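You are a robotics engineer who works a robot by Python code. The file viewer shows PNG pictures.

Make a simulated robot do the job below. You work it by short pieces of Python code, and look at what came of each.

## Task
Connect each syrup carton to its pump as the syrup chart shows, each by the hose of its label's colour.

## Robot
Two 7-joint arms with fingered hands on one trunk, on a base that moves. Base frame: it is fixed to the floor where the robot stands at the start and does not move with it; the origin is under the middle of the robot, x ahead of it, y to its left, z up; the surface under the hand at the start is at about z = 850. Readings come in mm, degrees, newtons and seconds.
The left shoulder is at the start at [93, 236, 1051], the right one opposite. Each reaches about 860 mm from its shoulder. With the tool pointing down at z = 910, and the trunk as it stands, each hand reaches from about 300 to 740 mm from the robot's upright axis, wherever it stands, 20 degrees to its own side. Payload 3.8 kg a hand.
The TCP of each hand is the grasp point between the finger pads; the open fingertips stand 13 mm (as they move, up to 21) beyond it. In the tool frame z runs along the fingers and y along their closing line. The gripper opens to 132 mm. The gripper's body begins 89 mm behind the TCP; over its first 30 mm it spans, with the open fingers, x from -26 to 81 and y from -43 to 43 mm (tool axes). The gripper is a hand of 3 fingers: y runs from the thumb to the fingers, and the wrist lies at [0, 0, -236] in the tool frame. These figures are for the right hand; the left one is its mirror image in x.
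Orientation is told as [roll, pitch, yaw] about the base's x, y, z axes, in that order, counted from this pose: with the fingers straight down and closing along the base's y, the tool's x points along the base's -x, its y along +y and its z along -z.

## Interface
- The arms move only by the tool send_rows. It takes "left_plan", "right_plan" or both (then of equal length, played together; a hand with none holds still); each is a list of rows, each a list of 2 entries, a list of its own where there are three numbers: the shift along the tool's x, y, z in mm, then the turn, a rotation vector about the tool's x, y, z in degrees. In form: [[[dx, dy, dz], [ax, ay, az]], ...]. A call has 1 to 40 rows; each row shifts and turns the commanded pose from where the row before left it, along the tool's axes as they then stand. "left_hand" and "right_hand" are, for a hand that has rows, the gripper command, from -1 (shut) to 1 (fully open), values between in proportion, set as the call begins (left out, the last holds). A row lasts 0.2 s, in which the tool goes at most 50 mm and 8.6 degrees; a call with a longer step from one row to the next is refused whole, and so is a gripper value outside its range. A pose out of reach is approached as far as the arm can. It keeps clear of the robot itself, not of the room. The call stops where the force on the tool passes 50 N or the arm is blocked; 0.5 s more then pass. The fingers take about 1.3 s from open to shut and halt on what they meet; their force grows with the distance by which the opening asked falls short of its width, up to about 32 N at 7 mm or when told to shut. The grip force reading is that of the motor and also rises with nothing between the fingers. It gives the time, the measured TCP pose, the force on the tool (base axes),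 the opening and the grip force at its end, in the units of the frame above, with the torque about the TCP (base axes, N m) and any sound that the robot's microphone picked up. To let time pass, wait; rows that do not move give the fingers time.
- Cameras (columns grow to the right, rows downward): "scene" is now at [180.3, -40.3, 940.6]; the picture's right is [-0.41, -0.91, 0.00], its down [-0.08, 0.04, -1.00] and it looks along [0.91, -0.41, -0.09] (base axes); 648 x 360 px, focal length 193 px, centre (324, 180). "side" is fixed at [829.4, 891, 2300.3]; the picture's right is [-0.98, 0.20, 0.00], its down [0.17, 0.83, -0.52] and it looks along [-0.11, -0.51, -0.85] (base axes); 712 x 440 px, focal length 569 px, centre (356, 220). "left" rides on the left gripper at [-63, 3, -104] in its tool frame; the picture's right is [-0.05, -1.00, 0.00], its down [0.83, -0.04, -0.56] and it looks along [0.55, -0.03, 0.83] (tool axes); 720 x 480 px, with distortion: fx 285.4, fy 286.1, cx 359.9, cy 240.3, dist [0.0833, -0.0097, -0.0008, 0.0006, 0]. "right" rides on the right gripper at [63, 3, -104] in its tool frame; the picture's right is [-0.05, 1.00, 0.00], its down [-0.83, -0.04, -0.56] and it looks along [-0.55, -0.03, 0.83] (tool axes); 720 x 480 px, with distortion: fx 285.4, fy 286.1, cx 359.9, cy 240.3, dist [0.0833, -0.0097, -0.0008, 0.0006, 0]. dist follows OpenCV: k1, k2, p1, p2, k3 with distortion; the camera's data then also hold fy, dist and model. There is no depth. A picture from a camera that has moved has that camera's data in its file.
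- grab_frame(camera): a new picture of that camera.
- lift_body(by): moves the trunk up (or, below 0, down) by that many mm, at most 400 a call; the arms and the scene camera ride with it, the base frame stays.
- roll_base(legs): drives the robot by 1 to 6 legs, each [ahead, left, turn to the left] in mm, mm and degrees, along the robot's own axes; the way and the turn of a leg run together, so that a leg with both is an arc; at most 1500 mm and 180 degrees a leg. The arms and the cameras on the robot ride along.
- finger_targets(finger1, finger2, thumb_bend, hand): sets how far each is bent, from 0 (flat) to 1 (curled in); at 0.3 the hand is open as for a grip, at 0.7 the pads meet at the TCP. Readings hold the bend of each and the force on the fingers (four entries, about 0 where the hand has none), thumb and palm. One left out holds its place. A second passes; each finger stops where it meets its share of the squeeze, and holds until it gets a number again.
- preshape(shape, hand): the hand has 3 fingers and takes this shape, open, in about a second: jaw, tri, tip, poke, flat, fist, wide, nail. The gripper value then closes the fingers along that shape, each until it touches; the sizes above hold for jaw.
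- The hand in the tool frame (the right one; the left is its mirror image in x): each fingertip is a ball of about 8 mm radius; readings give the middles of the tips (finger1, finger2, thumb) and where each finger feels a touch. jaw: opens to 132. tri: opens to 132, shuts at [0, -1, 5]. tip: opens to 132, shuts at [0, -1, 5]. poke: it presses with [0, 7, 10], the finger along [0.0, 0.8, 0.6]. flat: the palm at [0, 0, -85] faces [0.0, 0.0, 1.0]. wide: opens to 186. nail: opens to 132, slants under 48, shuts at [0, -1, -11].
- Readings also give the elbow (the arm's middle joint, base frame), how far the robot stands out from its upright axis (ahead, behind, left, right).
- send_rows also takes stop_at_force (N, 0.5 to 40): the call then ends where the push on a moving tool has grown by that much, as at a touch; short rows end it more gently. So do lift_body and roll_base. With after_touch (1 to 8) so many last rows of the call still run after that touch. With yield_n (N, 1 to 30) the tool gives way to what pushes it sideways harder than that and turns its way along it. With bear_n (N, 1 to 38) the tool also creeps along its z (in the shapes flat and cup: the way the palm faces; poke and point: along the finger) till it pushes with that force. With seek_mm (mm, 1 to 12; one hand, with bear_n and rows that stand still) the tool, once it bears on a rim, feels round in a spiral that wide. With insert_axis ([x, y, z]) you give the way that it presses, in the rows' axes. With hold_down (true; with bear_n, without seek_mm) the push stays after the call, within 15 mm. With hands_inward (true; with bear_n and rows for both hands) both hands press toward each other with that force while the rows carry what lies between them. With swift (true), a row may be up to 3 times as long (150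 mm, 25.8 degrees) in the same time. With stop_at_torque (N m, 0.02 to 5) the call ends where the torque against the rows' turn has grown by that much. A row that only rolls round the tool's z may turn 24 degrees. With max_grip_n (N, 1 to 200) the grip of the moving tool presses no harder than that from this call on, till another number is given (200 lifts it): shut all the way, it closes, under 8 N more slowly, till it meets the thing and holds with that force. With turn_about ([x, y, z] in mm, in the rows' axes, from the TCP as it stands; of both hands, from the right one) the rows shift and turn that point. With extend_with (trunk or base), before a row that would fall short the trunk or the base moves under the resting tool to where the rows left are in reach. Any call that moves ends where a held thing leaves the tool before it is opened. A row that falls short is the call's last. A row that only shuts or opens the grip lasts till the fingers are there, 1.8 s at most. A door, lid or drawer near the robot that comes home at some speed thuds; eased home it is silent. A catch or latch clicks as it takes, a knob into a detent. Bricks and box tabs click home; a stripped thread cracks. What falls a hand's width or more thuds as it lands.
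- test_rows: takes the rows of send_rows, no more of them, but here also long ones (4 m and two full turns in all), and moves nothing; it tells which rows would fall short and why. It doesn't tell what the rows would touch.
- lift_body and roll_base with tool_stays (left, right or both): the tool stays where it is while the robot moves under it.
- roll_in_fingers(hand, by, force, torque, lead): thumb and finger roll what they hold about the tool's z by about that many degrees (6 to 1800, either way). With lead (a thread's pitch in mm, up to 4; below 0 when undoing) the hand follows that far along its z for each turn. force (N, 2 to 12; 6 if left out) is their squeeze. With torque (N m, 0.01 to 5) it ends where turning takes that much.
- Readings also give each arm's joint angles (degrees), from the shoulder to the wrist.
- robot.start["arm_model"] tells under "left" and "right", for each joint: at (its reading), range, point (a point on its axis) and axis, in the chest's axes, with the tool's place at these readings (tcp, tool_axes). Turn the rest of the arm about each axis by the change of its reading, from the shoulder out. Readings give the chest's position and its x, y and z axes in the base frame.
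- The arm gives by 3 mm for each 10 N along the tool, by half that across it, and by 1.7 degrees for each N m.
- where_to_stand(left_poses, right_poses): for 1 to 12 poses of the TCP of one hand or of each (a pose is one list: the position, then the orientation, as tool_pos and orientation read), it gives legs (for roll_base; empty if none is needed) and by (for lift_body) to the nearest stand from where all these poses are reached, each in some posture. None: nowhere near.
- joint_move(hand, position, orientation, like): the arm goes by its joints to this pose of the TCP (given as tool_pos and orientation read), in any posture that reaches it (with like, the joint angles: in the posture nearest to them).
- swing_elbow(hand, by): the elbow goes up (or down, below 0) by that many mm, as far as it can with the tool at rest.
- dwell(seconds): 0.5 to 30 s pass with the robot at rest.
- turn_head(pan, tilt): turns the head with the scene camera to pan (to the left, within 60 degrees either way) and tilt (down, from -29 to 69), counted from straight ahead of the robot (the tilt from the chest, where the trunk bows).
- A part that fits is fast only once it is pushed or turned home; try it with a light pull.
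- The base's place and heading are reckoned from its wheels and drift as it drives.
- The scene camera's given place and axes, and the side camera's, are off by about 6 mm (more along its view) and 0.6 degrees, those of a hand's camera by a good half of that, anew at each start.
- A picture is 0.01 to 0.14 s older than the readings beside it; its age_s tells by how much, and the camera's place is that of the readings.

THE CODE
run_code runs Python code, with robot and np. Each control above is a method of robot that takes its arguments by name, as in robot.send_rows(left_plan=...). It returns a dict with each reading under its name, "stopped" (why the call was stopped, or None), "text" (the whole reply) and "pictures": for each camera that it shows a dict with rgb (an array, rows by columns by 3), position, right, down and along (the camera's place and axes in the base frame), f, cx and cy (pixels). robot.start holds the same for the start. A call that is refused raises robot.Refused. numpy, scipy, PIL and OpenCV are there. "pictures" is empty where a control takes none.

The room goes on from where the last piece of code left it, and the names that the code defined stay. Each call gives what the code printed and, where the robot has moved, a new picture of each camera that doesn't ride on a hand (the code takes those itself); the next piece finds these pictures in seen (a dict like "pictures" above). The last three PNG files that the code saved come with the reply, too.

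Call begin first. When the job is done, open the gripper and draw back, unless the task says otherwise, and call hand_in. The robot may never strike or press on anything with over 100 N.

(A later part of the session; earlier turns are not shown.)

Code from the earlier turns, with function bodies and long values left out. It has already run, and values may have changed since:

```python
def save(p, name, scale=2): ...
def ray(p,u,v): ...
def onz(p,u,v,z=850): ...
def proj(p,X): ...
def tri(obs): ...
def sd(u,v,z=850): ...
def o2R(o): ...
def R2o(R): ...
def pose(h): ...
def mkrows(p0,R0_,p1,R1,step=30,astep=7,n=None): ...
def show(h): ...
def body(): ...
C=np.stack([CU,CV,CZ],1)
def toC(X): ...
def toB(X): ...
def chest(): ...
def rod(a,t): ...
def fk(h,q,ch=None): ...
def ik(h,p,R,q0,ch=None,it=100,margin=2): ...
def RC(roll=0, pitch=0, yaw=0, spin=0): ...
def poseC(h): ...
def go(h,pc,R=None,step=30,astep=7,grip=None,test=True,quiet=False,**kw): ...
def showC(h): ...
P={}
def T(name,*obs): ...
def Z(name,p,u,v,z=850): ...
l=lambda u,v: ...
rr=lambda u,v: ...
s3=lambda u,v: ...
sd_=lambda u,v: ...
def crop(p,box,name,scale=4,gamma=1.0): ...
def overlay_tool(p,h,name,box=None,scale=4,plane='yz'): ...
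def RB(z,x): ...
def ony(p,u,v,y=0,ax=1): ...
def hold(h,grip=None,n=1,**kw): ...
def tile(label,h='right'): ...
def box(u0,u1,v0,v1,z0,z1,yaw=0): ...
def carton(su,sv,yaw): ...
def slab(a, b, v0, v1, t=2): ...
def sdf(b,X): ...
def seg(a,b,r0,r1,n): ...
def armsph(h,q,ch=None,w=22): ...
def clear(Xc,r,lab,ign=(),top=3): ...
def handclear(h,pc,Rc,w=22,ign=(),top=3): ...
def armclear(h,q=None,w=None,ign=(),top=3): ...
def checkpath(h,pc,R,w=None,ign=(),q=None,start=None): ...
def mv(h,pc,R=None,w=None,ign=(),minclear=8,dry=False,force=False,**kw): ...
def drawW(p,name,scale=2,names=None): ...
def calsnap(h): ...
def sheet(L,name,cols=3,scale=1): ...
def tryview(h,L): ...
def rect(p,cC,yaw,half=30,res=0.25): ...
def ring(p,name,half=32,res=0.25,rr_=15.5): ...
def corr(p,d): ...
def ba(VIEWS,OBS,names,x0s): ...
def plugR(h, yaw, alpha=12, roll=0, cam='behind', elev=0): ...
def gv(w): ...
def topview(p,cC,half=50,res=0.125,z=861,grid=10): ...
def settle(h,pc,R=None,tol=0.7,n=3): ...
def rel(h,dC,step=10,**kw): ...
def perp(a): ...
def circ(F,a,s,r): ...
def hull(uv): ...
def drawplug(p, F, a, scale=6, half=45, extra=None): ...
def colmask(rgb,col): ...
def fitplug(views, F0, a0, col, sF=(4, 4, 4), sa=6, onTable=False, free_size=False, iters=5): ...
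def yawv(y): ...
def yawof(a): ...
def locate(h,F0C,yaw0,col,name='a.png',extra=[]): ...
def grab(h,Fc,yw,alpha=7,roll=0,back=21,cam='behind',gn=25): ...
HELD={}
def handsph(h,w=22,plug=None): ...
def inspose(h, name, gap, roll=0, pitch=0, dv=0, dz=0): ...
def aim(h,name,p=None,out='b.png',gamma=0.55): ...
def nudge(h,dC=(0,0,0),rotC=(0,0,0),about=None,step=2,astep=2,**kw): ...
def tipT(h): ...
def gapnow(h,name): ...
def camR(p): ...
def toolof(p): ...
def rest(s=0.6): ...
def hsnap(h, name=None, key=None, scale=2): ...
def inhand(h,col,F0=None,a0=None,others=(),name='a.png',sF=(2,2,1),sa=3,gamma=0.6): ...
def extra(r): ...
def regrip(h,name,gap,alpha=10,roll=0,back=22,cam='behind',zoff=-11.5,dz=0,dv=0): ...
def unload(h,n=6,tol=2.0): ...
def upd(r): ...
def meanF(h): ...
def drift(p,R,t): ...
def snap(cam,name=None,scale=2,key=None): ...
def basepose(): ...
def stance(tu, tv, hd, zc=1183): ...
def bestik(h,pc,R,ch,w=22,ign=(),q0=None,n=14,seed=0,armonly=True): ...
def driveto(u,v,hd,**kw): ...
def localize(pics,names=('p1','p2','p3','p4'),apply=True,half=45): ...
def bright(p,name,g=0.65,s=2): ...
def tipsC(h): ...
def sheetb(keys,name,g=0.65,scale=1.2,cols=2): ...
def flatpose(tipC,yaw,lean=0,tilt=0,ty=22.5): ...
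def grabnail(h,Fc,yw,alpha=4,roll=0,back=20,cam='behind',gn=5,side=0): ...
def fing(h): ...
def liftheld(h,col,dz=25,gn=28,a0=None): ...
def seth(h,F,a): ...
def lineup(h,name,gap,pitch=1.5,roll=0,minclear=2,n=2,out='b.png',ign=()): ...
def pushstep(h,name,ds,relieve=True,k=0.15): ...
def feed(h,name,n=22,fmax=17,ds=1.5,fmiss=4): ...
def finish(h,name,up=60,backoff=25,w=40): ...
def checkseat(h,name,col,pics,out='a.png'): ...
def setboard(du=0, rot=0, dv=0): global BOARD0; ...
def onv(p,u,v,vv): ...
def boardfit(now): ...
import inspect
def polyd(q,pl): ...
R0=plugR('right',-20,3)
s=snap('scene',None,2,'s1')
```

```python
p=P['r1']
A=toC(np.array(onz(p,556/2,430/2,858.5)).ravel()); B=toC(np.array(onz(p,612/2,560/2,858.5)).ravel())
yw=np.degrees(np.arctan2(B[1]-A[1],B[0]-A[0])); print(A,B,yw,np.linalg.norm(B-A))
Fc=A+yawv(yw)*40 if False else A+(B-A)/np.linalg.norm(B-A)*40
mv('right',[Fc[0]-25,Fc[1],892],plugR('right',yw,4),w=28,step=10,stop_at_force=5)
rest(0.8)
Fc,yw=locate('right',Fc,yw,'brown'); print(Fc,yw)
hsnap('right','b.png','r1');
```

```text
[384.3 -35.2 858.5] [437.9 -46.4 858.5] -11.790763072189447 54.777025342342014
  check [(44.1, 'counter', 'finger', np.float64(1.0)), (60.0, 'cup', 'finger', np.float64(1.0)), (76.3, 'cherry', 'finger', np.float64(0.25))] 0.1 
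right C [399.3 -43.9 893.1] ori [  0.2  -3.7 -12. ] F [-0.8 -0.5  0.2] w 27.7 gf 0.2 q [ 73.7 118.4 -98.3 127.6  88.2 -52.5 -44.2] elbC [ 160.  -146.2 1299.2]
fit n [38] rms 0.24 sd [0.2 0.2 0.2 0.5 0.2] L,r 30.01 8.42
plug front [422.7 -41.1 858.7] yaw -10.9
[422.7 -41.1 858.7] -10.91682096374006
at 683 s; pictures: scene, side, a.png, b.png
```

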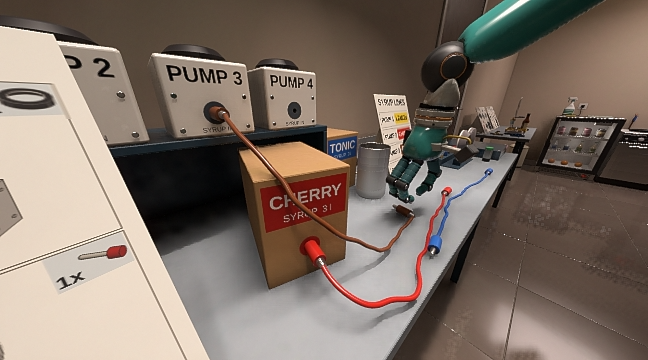

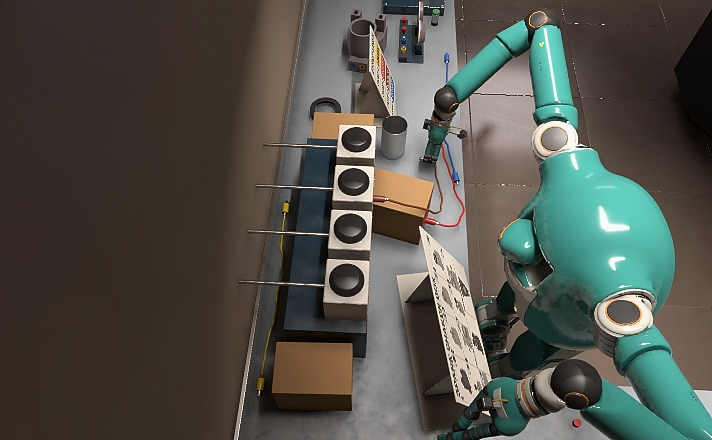

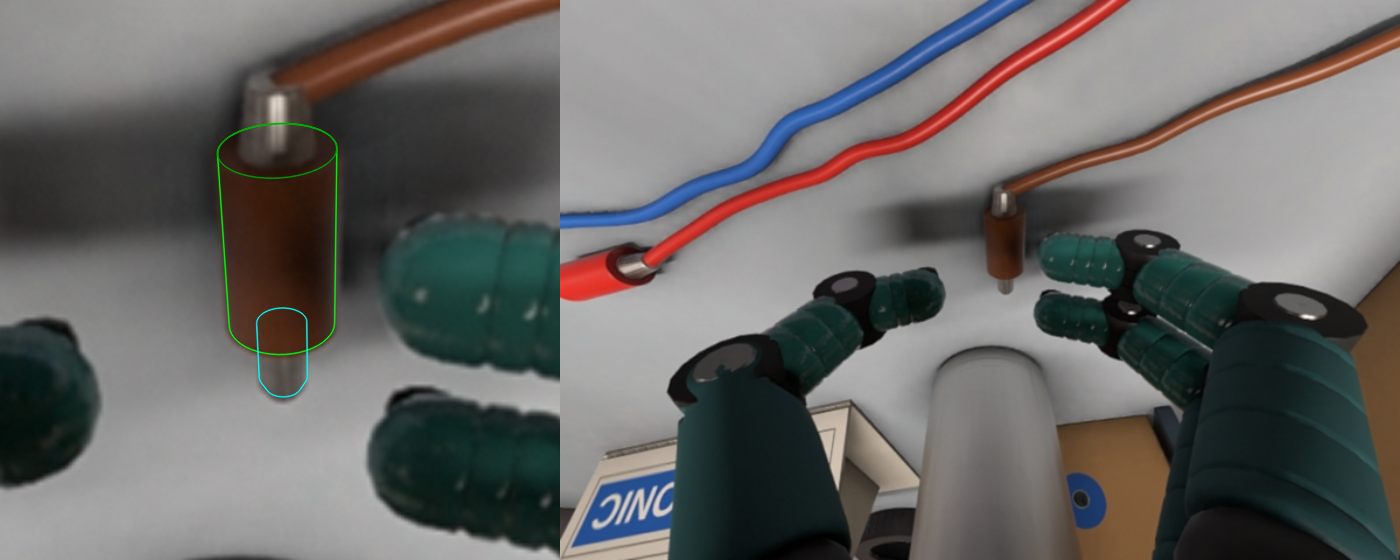

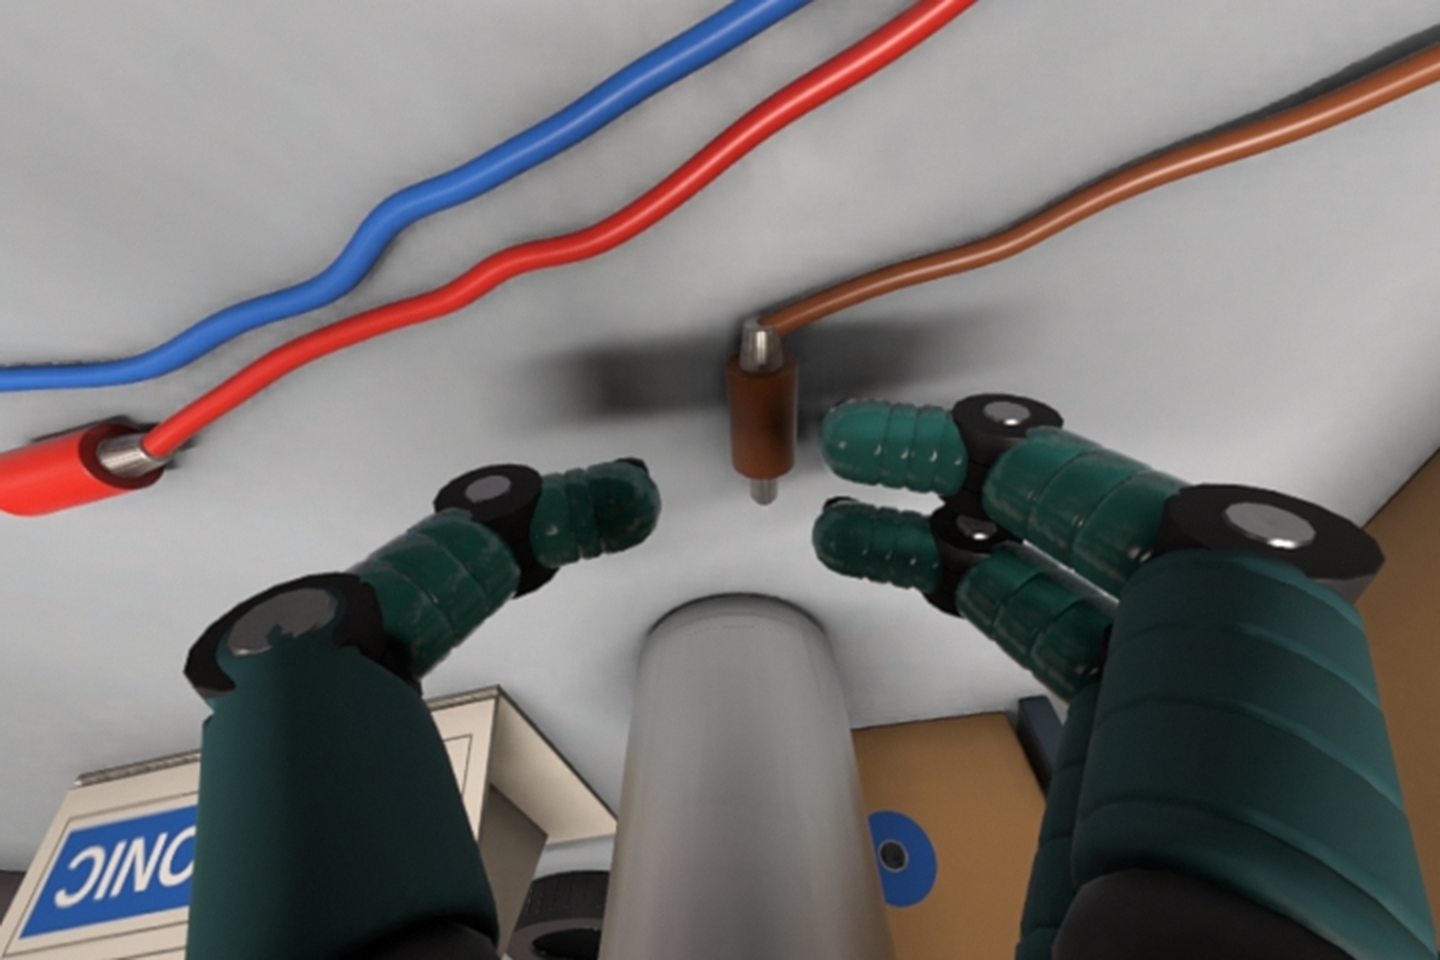

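```python
grabnail('right',Fc,yw,alpha=4,back=20)
liftheld('right','brown')
print(HELD)
```

```text
right C [403.5 -37.  857.7] ori [  0.   -4.2 -11.3] F [-0.4 -0.6  0.9] w 27.7 gf 0.0 q [  70.4  113.1 -100.3  126.2   82.1  -47.7  -39.3] elbC [ 187.8 -148.  1283.3]
right C [403.2 -35.9 847.3] ori [  0.1  -3.7 -10.8] F [0.3 0.9 3.3] w 27.8 gf 0.1 q [  69.5  111.5 -100.7  125.2   81.5  -46.7  -39.1] elbC [ 194.1 -146.2 1278.8]
  tips [[12.5, 22.9, -10.9], [-12.3, 22.6, -10.4], [0.8, -24.3, -12.3]] ff [2.7, 0.0, 0.0, 0.1, 0.1, 0.0] touch [[16.2, 17.4, -3.1], None, None] w 27.8 gf 0.1 M [0.04, 0.02, 0.0]
right C [402.8 -36.4 846.9] ori [  0.1  -3.7 -10.8] F [-0.2  0.6  2.5] w 14.4 gf 4.4 q [  69.4  111.5 -100.8  125.2   81.3  -46.6  -39.1] elbC [ 192.1 -148.2 1281.5]
  tips [[11.8, 14.1, -11.5], [-11.7, 13.2, -11.5], [-0.2, -17.4, -11.7]] ff [4.2, 2.3, 0.0, 0.1, 4.4, 0.0] touch [[12.8, 9.8, -6.3], [-11.1, 7.0, -10.5], [-0.5, -10.3, -12.2]] w 14.4 gf 4.4 M [-0.01, 0.03, -0.01]
right C [404.4 -37.7 870.8] ori [ -0.   -3.7 -10.8] F [ 0.  -0.5 -0.8] w 14.0 gf 5.3 q [ 71.  114.3 -98.4 126.5  84.7 -50.  -41.6] elbC [ 177.9 -148.6 1288.9]
  tips [[11.8, 14.1, -11.5], [-11.7, 13.2, -11.5], [-0.2, -17.4, -11.7]] ff [1.6, 2.2, 0.1, 0.1, 3.9, 0.1] touch [[9.9, 8.0, -10.4], [-11.2, 6.9, -10.9], [-0.9, -10.2, -11.9]] w 14.0 gf 5.3 M [0.03, 0.02, 0.01]
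  tips [[12.2, 12.9, -10.7], [-11.7, 12.7, -10.9], [0.3, -14.8, -13.1]] ff [11.5, 12.2, 0.0, 0.0, 23.9, 0.0] touch [[9.9, 8.7, -10.7], [-10.4, 8.5, -11.2], [0.1, -10.5, -11.3]] w 11.7 gf 28.1 M [0.03, -0.0, 0.04]
fit n [21] rms 0.19 sd [0.7 0.2 0.5 0.5 2.4] L,r 30.0 8.42
in hand F [-19.354  -1.791 -12.127] a [-0.995 -0.024  0.092]
{'right': (array([-19.4,  -1.8, -12.1]), array([-1. , -0. ,  0.1]))}
at 694 s; pictures: scene, side, a.png
```

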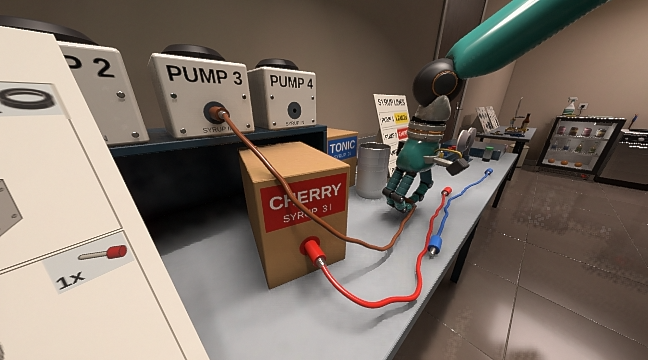

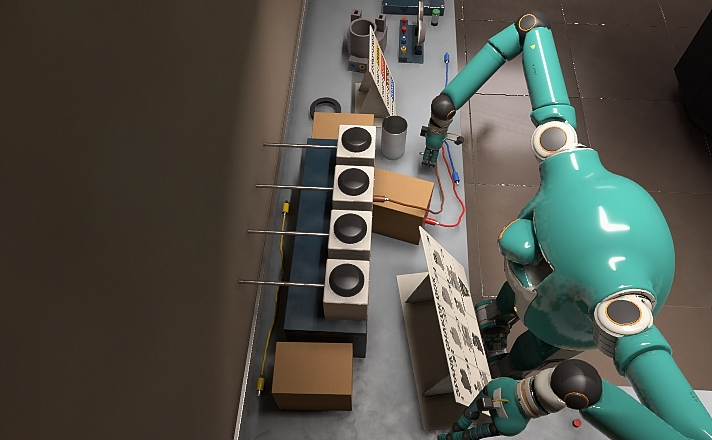

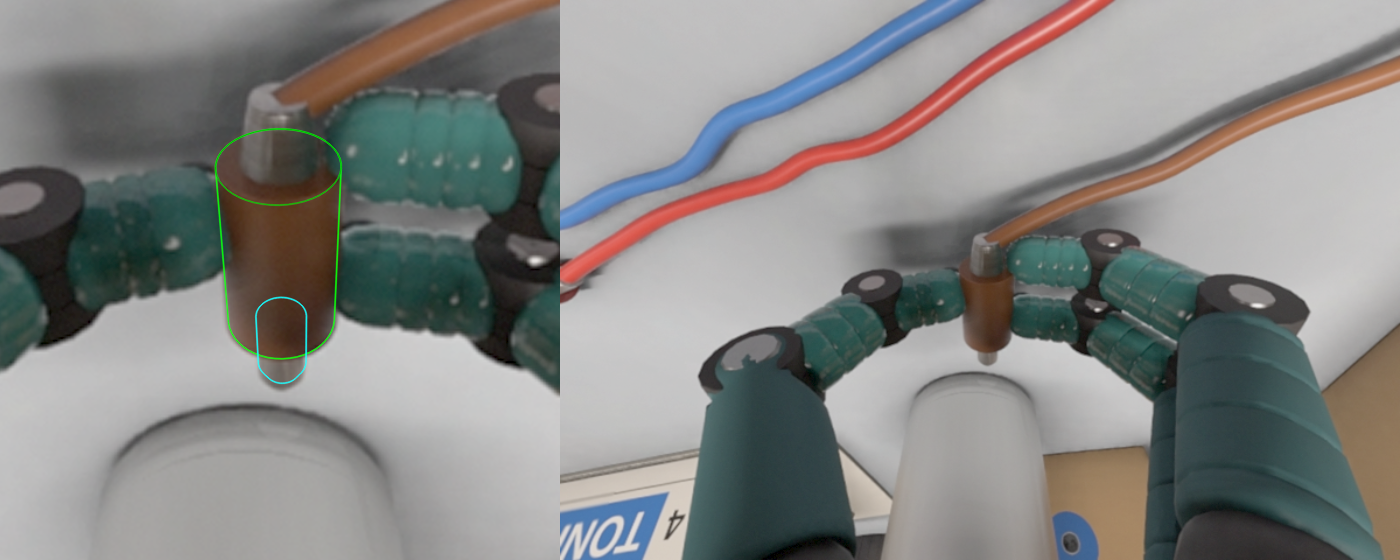

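```python
mv('right',[410,-35,1000],plugR('right',-5,6),w=12,step=20,stop_at_force=6)
Fh=inhand('right','brown',others=('scene',))
mv('right',[450,-20,1200],plugR('right',0,25),w=12,step=30,stop_at_force=6)
mv('right',[520,90,1380],plugR('right',0,50),w=12,step=30,stop_at_force=6)
upd(robot.turn_head(pan=-35,tilt=-8))
```

```text
check [(38.3, 'counter', 'finger', np.float64(0.12)), (53.3, 'cup', 'finger', np.float64(0.75)), (116.8, 'cherry', 'finger', np.float64(0.62))] 0.0 
right C [ 406.6  -33.1 1001.7] ori [-0.1 -6.2 -5.2] F [ 0.1  0.  -0.3] w 11.3 gf 28.2 q [ 82.1 126.5 -85.2 130.1 100.6 -69.2 -55.4] elbC [ 111.2 -143.3 1311. ]
fit n [26, 26] rms 0.62 sd [0.3 0.1 0.5 0.6 1.9] L,r 30.0 9.13
in hand F [-24.899  -1.781  -6.815] a [-1.    -0.024  0.019]
  check [(71.1, 'cup', 'finger', np.float64(0.08)), (130.2, 'cherry', 'finger', np.float64(0.08)), (136.5, 'pump4', 'finger', np.float64(0.69))] 0.0 
right C [ 453.5  -21.7 1198.1] ori [ -0.  -24.8   0. ] F [-0.4 -0.6 -0.6] w 11.3 gf 28.3 q [ 95.4 127.9 -61.7 121.3 110.3 -85.8 -60.8] elbC [ 100.8 -141.7 1310.1]
  check [(148.2, 'pump4', 'finger', np.float64(0.07)), (154.0, 'dome4', 'finger', np.float64(0.07)), (215.7, 'schart', 'thumb', np.float64(0.07))] 0.0 
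right C [ 520.4   91.8 1384.1] ori [ -0.  -50.1   0. ] F [ 0.6 -1.2  0.3] w 11.2 gf 19.3 q [ 108.3   97.7  -41.3  112.2   91.7 -101.6  -40.5] elbC [ 249.1 -107.2 1337.1]
at 720 s; pictures: scene, side, a.png
```

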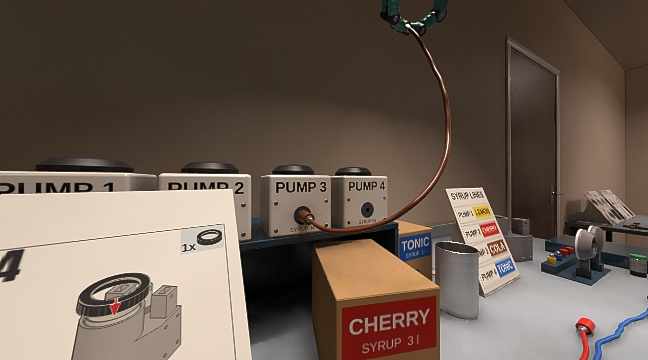

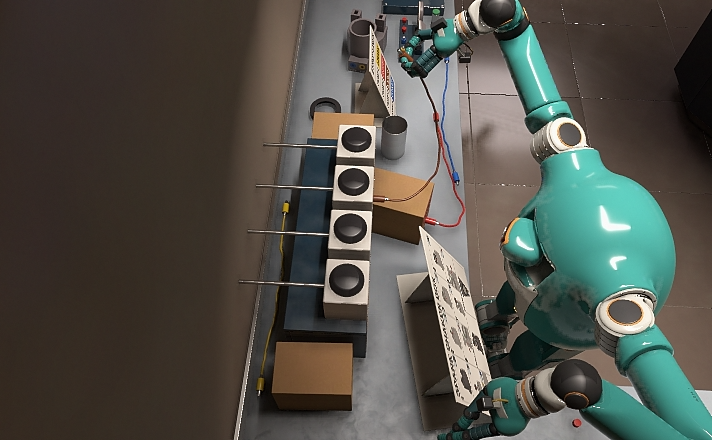

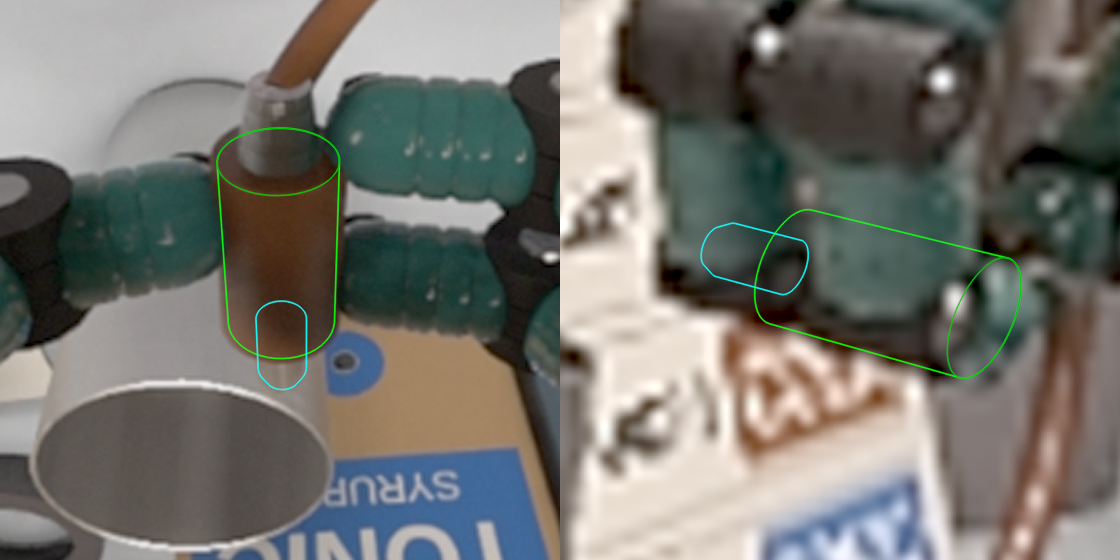

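```python
rest(0.6); fing('right')
inhand('right','brown',F0=np.array([-19.4,-1.8,-12.1]),a0=np.array([-0.995,-0.024,0.08]),gamma=0.5)
print(HELD)
```

```text
tips [[12.2, 12.9, -10.7], [-11.6, 12.6, -11.9], [0.8, -16.0, -12.2]] ff [9.9, 10.1, 0.0, 0.0, 19.8, 0.1] touch [[10.3, 7.9, -10.5], [-10.1, 6.7, -11.2], [0.4, -10.9, -12.7]] w 11.2 gf 19.4 M [0.03, -0.01, 0.01]
fit n [25] rms 0.35 sd [0.8 0.1 0.7 0.5 1.9] L,r 30.0 8.46
in hand F [-18.091  -2.218 -14.586] a [-0.994 -0.054  0.094]
{'right': (array([-18.1,  -2.2, -14.6]), array([-1. , -0.1,  0.1]))}
at 722 s; pictures: scene, side, a.png
```

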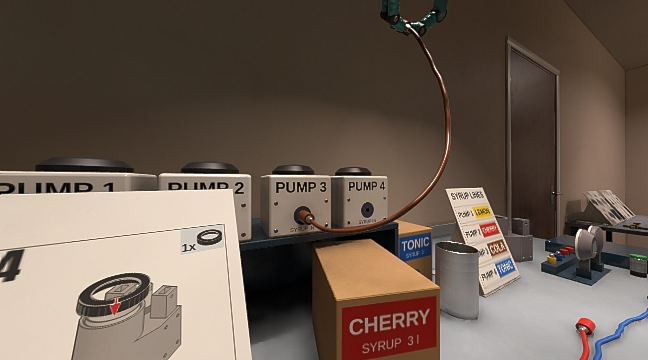

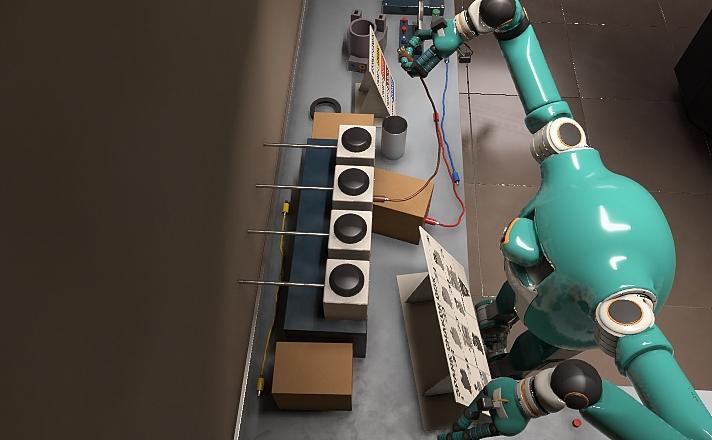

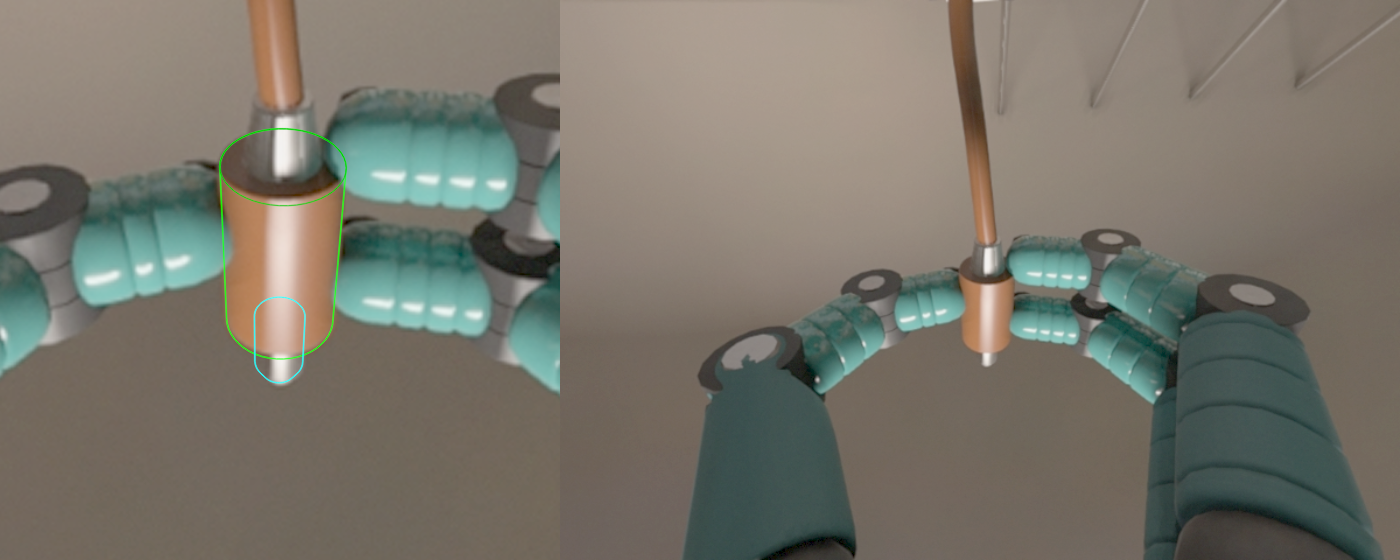

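```python
a=np.array([-0.997,-0.05,0.06]); seth('right',np.array([-21.2,-2.1,-10.7]),a/np.linalg.norm(a))
for gap in (40,20,0):
    for pitch in (2,4):
        pc,Rr=inspose('right','cola',gap,0,pitch); print(gap,pitch,pc,handclear('right',pc,C.T@Rr if False else Rr,12) if False else '')
mv('right',[560,300,1420],plugR('right',0,50),w=12,step=30,stop_at_force=6)
mv('right',[560,480,1400],plugR('right',0,40),w=12,step=30,stop_at_force=6)
upd(robot.turn_head(pan=-10,tilt=-8))
```

```text
40 2 [514.3 537.6 886.1] 
40 4 [514.8 537.6 884.9] 
20 2 [534.3 537.6 886.1] 
20 4 [534.8 537.6 884.9] 
0 2 [554.3 537.6 886.1] 
0 4 [554.8 537.6 884.9] 
  check [(238.0, 'dome4', 'finger', np.float64(0.07)), (247.3, 'dome3', 'finger', np.float64(0.43)), (251.2, 'pump4', 'finger', np.float64(0.07))] 0.0 
right C [ 558.7  298.8 1418.9] ori [ -0.1 -50.1   0. ] F [ 0.4 -0.1  0. ] w 11.4 gf 19.9 q [ 133.1   64.   -66.4   97.    85.1 -103.2  -22.1] elbC [ 338.9   42.9 1422.3]
  check [(244.7, 'dome1', 'finger', np.float64(1.0)), (249.7, 'dome2', 'finger', np.float64(0.75)), (260.4, 'pump1', 'finger', np.float64(1.0))] 0.0 
right C [ 563.6  481.5 1399.3] ori [ -0.2 -39.9   0.4] F [-0.1  0.5 -1.3] w 11.3 gf 19.3 q [ 140.7   31.9  -74.2   62.5   90.  -102.   -22.2] elbC [ 348.2  221.9 1444.6]
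at 739 s; pictures: scene, side
```

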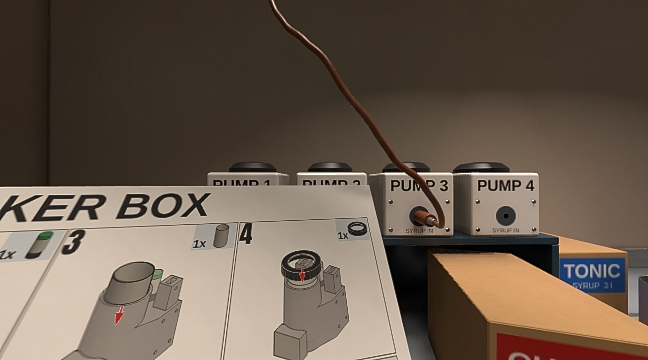

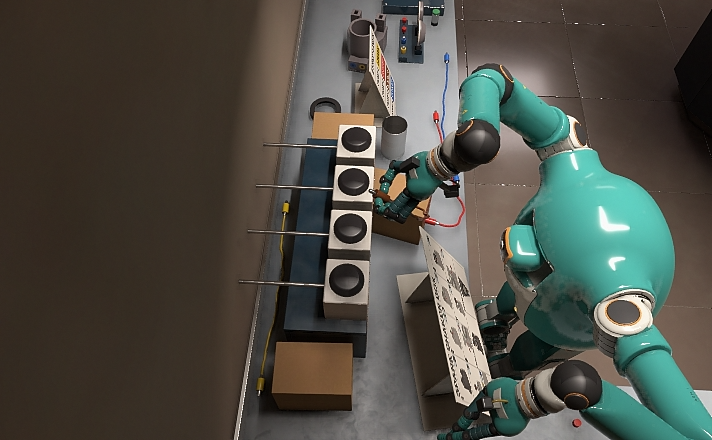

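```python
mv('right',[545,535,1290],plugR('right',0,18),w=12,step=20,stop_at_force=6)
mv('right',[535,537,1220],plugR('right',0,8),w=12,step=15,stop_at_force=6)
rest(0.6)
s=snap('scene','a.png',2,'s1'); d=snap('side',None,2,'d1'); crop(d,(340,150,520,330),'b.png',scale=5,gamma=0.8)
hsnap('right','c.png','r1');
```

```text
check [(148.1, 'dome1', 'thumb', np.float64(1.0)), (161.3, 'pump1', 'finger', np.float64(1.0)), (164.6, 'dome2', 'thumb', np.float64(1.0))] 0.3 
right C [ 544.3  535.1 1289.6] ori [ -0.  -18.1  -0.1] F [-1.2 -0.3 -0.2] w 11.3 gf 19.5 q [ 132.8   20.6  -72.3   50.   100.4 -105.2  -21.3] elbC [ 372.5  278.6 1396.7]
  check [(83.9, 'dome1', 'finger', np.float64(1.0)), (95.4, 'pump1', 'finger', np.float64(1.0)), (112.5, 'pump2', 'thumb', np.float64(1.0))] 0.0 
right C [ 532.2  536.2 1221.5] ori [ 0.1 -8.1 -0.1] F [-0.  -0.2 -0.7] w 11.3 gf 19.9 q [ 124.8   20.7  -70.1   54.8  103.5 -104.8  -17.4] elbC [ 397.7  270.9 1357.9]
at 749 s; pictures: scene, side, a.png, b.png, c.png
```

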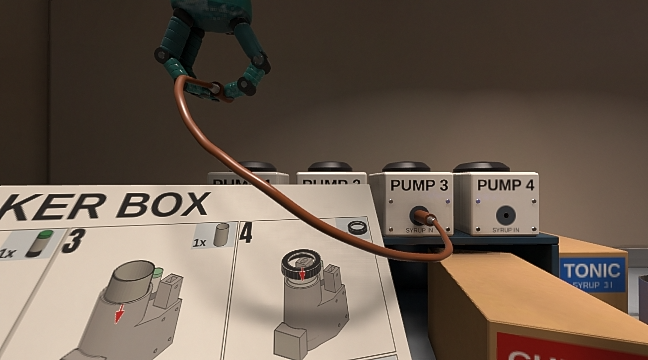

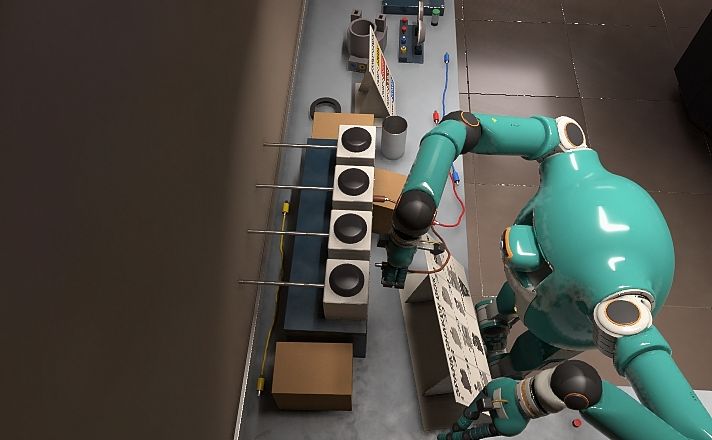

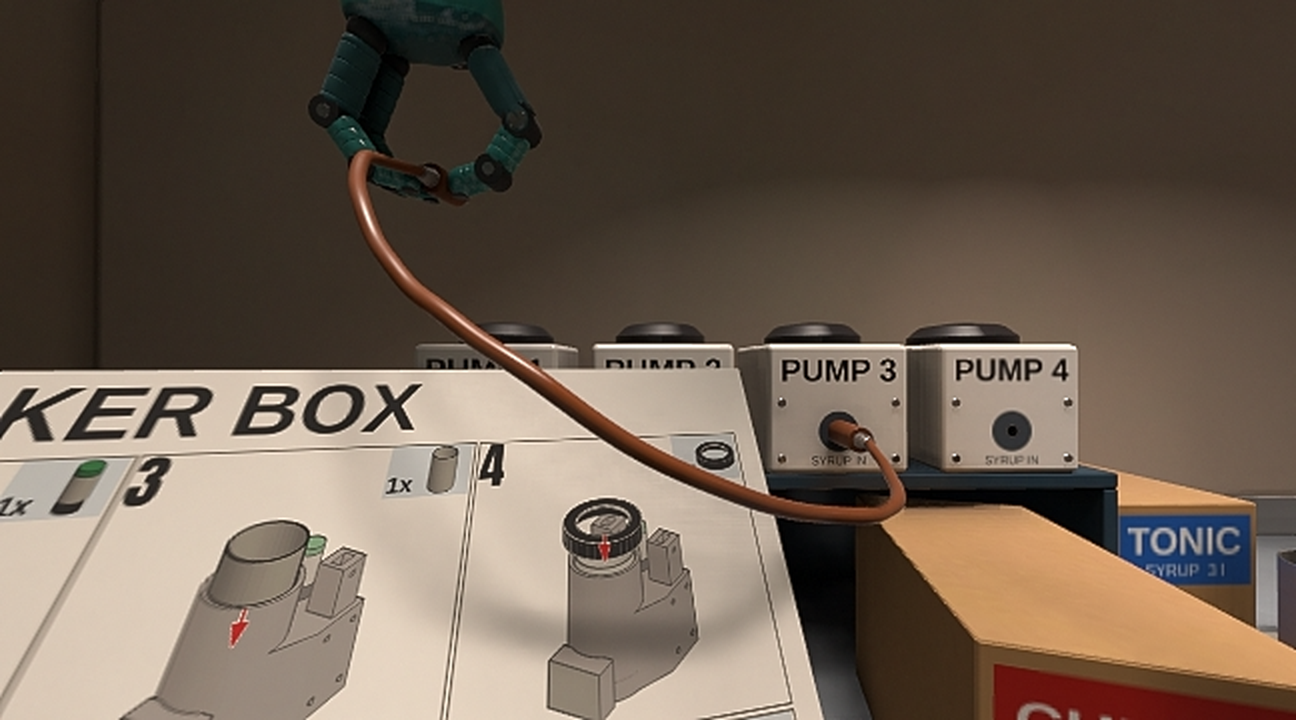

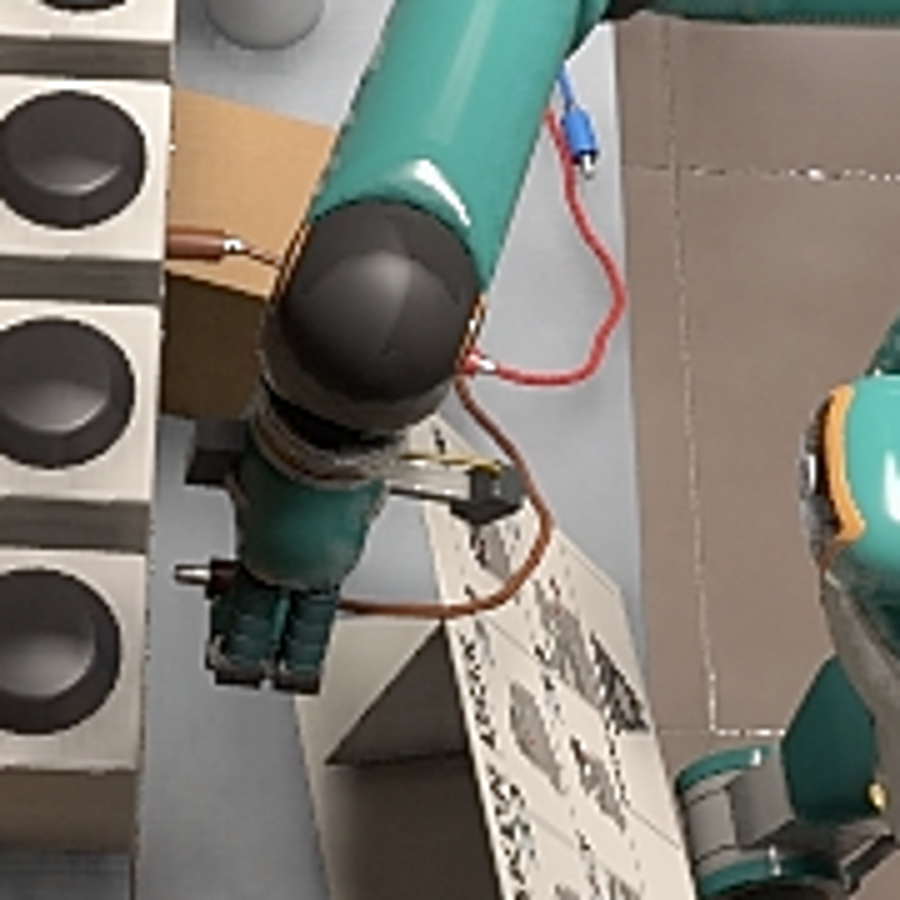

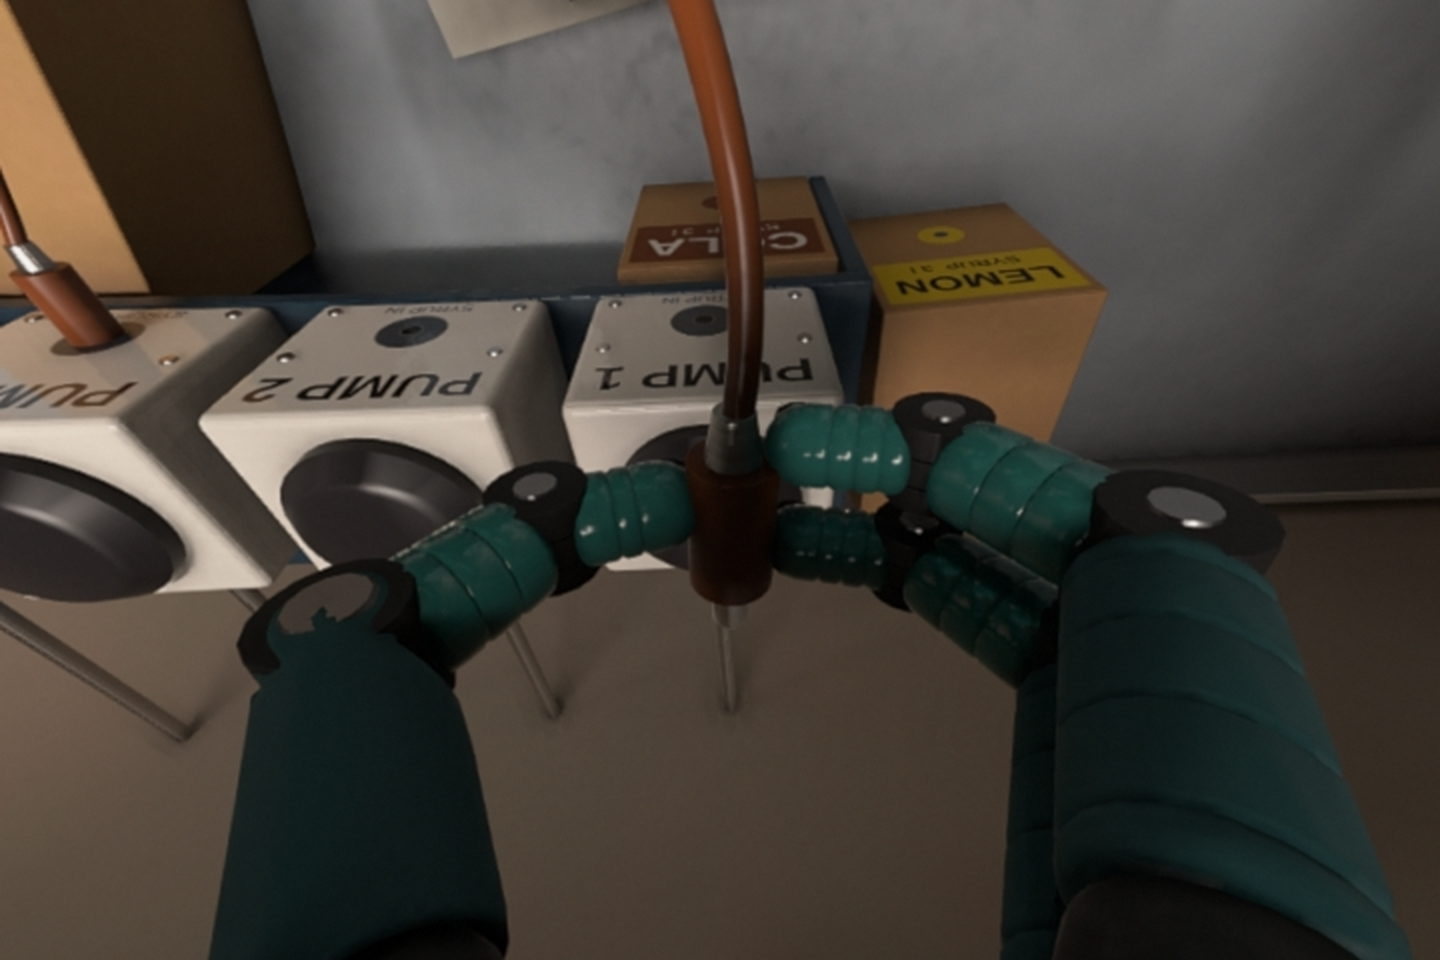

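```python
for roll in (30,):
    print(roll,(C@plugR('right',0,0,roll))[:,2] , (C.T@plugR('right',0,0,roll))[:,2])
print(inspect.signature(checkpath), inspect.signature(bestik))
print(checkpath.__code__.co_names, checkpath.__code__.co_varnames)
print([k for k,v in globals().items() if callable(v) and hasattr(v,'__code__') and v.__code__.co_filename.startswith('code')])
```

```text
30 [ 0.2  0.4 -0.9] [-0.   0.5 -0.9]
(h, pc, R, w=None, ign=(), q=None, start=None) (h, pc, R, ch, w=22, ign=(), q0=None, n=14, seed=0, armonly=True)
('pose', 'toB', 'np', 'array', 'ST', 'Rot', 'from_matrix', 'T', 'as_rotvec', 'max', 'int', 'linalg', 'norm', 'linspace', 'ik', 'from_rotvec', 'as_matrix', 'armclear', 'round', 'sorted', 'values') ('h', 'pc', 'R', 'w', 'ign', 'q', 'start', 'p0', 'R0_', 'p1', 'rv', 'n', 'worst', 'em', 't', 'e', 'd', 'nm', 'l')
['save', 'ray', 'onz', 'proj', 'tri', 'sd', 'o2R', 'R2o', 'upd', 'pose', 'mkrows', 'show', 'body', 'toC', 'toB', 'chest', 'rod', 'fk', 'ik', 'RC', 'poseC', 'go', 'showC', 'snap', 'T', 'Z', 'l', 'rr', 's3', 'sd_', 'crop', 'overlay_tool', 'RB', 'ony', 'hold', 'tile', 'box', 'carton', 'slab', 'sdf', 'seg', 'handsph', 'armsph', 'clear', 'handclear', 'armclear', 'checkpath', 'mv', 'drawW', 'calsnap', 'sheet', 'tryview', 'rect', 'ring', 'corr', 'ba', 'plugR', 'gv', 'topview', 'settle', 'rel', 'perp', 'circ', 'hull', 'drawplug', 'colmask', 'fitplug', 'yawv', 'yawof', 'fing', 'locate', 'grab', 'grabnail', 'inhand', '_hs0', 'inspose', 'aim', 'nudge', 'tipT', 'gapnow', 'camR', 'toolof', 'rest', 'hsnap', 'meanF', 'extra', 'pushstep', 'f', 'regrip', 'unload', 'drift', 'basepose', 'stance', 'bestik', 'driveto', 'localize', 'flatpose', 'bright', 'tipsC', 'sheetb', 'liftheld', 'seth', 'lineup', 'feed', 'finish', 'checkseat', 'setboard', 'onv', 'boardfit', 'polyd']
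at 749 s; pictures: none, as the robot has not moved
```

```python
def plan(h,wps,w=12,ign=()):
    q=None; start=None
    for pc,R in wps:
        res=checkpath(h,np.array(pc,float),R,w=w,ign=ign,q=q,start=start)
        print(np.round(pc),res)
        q=[x for x in res if isinstance(x,np.ndarray) and x.shape==(7,)][0]
        start=(toB(np.array(pc,float)),R)
wps=[([560,520,1370],plugR('right',0,35)),([585,610,1340],plugR('right',0,30,15)),([585,685,1230],plugR('right',0,20,25)),([565,705,1130],plugR('right',0,15,25)),([555,700,1030],plugR('right',0,8,25)),([530,680,960],plugR('right',0,4,18)),([525,600,920],plugR('right',0,2,8)),([520,537,890],plugR('right',0,2,0))]
plan('right',wps)
```

```text
[ 560  520 1370] ([(98.8, 'dome1', 'finger', np.float64(0.1)), (111.4, 'pump1', 'finger', np.float64(0.1)), (123.6, 'dome2', 'thumb', np.float64(0.1))], np.float64(0.3), array([ 139.3,   24.3,  -73.3,   54. ,   90.9, -102.8,  -22.5]))
[ 585  610 1340] ([(180.3, 'dome1', 'thumb', np.float64(1.0)), (197.6, 'pump1', 'thumb', np.float64(1.0)), (223.7, 'dome2', 'thumb', np.float64(0.5))], np.float64(0.2), array([136.3,  12.2, -69.7,  33.9,  92.1, -90.8, -23.1]))
[ 585  685 1230] ([(98.9, 'dome1', 'thumb', np.float64(1.0)), (103.1, 'pump1', 'thumb', np.float64(1.0)), (178.9, 'board', 'upper', np.float64(1.0))], np.float64(0.3), array([125. ,   7. , -67.1,  36. ,  94. , -77.8, -17.6]))
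[ 565  705 1130] ([(51.5, 'pump1', 'thumb', np.float64(1.0)), (68.7, 'dome1', 'thumb', np.float64(0.67)), (102.5, 'board', 'cam', np.float64(1.0))], np.float64(0.1), array([115.8,   6.3, -69.8,  46.4,  92.1, -71.5, -11.4]))
[ 555  700 1030] ([(27.1, 'shelftop', 'thumb', np.float64(1.0)), (32.5, 'shelfL', 'thumb', np.float64(1.0)), (42.4, 'pump1', 'palm', np.float64(1.0))], np.float64(0.3), array([105.4,   5.9, -71.9,  50.4,  91.9, -66.4, -13.2]))
[530 680 960] ([(24.6, 'shelftop', 'thumb', np.float64(0.2)), (26.3, 'shelfL', 'thumb', np.float64(0.4)), (29.3, 'board', 'fore', np.float64(1.0))], np.float64(0.2), array([101. ,   3.9, -75.6,  51.5,  91.8, -68.9, -13. ]))
[525 600 920] ([(18.3, 'board', 'fore', np.float64(1.0)), (21.3, 'pump1', 'wrist', np.float64(1.0)), (24.7, 'shelftop', 'palm', np.float64(0.8))], np.float64(0.3), array([ 97.7,  11.7, -80.3,  63.4,  91.5, -74.7, -10. ]))
[520 537 890] ([(8.5, 'board', 'fore', np.float64(1.0)), (20.7, 'pump1', 'wrist', np.float64(0.25)), (26.0, 'shelftop', 'palm', np.float64(0.25))], np.float64(0.3), array([ 95.8,  16.9, -84.7,  71.9,  90.2, -78.2,  -6.9]))
at 749 s; pictures: none, as the robot has not moved
```

```python
for pc,R in wps[:3]:
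    mv('right',pc,R,w=12,step=20,stop_at_force=4)
    d=snap('side',None,2,'d1')
rest(0.6)
s=snap('scene','a.png',2,'s1'); d=snap('side',None,2,'d1'); crop(d,(330,170,530,370),'b.png',scale=5,gamma=0.8)
```

```text
check [(98.8, 'dome1', 'finger', np.float64(0.1)), (111.4, 'pump1', 'finger', np.float64(0.1)), (123.6, 'dome2', 'thumb', np.float64(0.1))] 0.3 
right C [ 561.6  520.3 1370. ] ori [ -0.2 -34.7  -0.1] F [-0.4  0.3 -0.8] w 11.3 gf 19.3 q [ 139.7   23.5  -74.2   52.    91.7 -102.6  -23.6] elbC [ 344.9  267.2 1430.6]
  check [(180.3, 'dome1', 'thumb', np.float64(1.0)), (197.6, 'pump1', 'thumb', np.float64(1.0)), (223.8, 'dome2', 'thumb', np.float64(0.5))] 0.2 
right C [ 583.7  608.1 1340.4] ori [ 17.5 -29.   -8.8] F [ 0.1 -0.4 -1. ] w 11.2 gf 21.4 q [135.8  12.8 -69.   35.1  91.5 -90.9 -22.4] elbC [ 346.2  322.4 1397.6]
  check [(98.9, 'dome1', 'thumb', np.float64(1.0)), (103.1, 'pump1', 'thumb', np.float64(1.0)), (178.4, 'board', 'upper', np.float64(1.0))] 0.3 
right C [ 583.2  685.7 1230.1] ori [ 26.2 -18.1  -8.6] F [ 0.1 -0.8 -0.4] w 10.1 gf 28.6 q [125.1   6.1 -66.8  34.5  94.  -78.1 -18.4] elbC [ 371.2  341.7 1334.8]
at 766 s; pictures: scene, side, a.png, b.png
```

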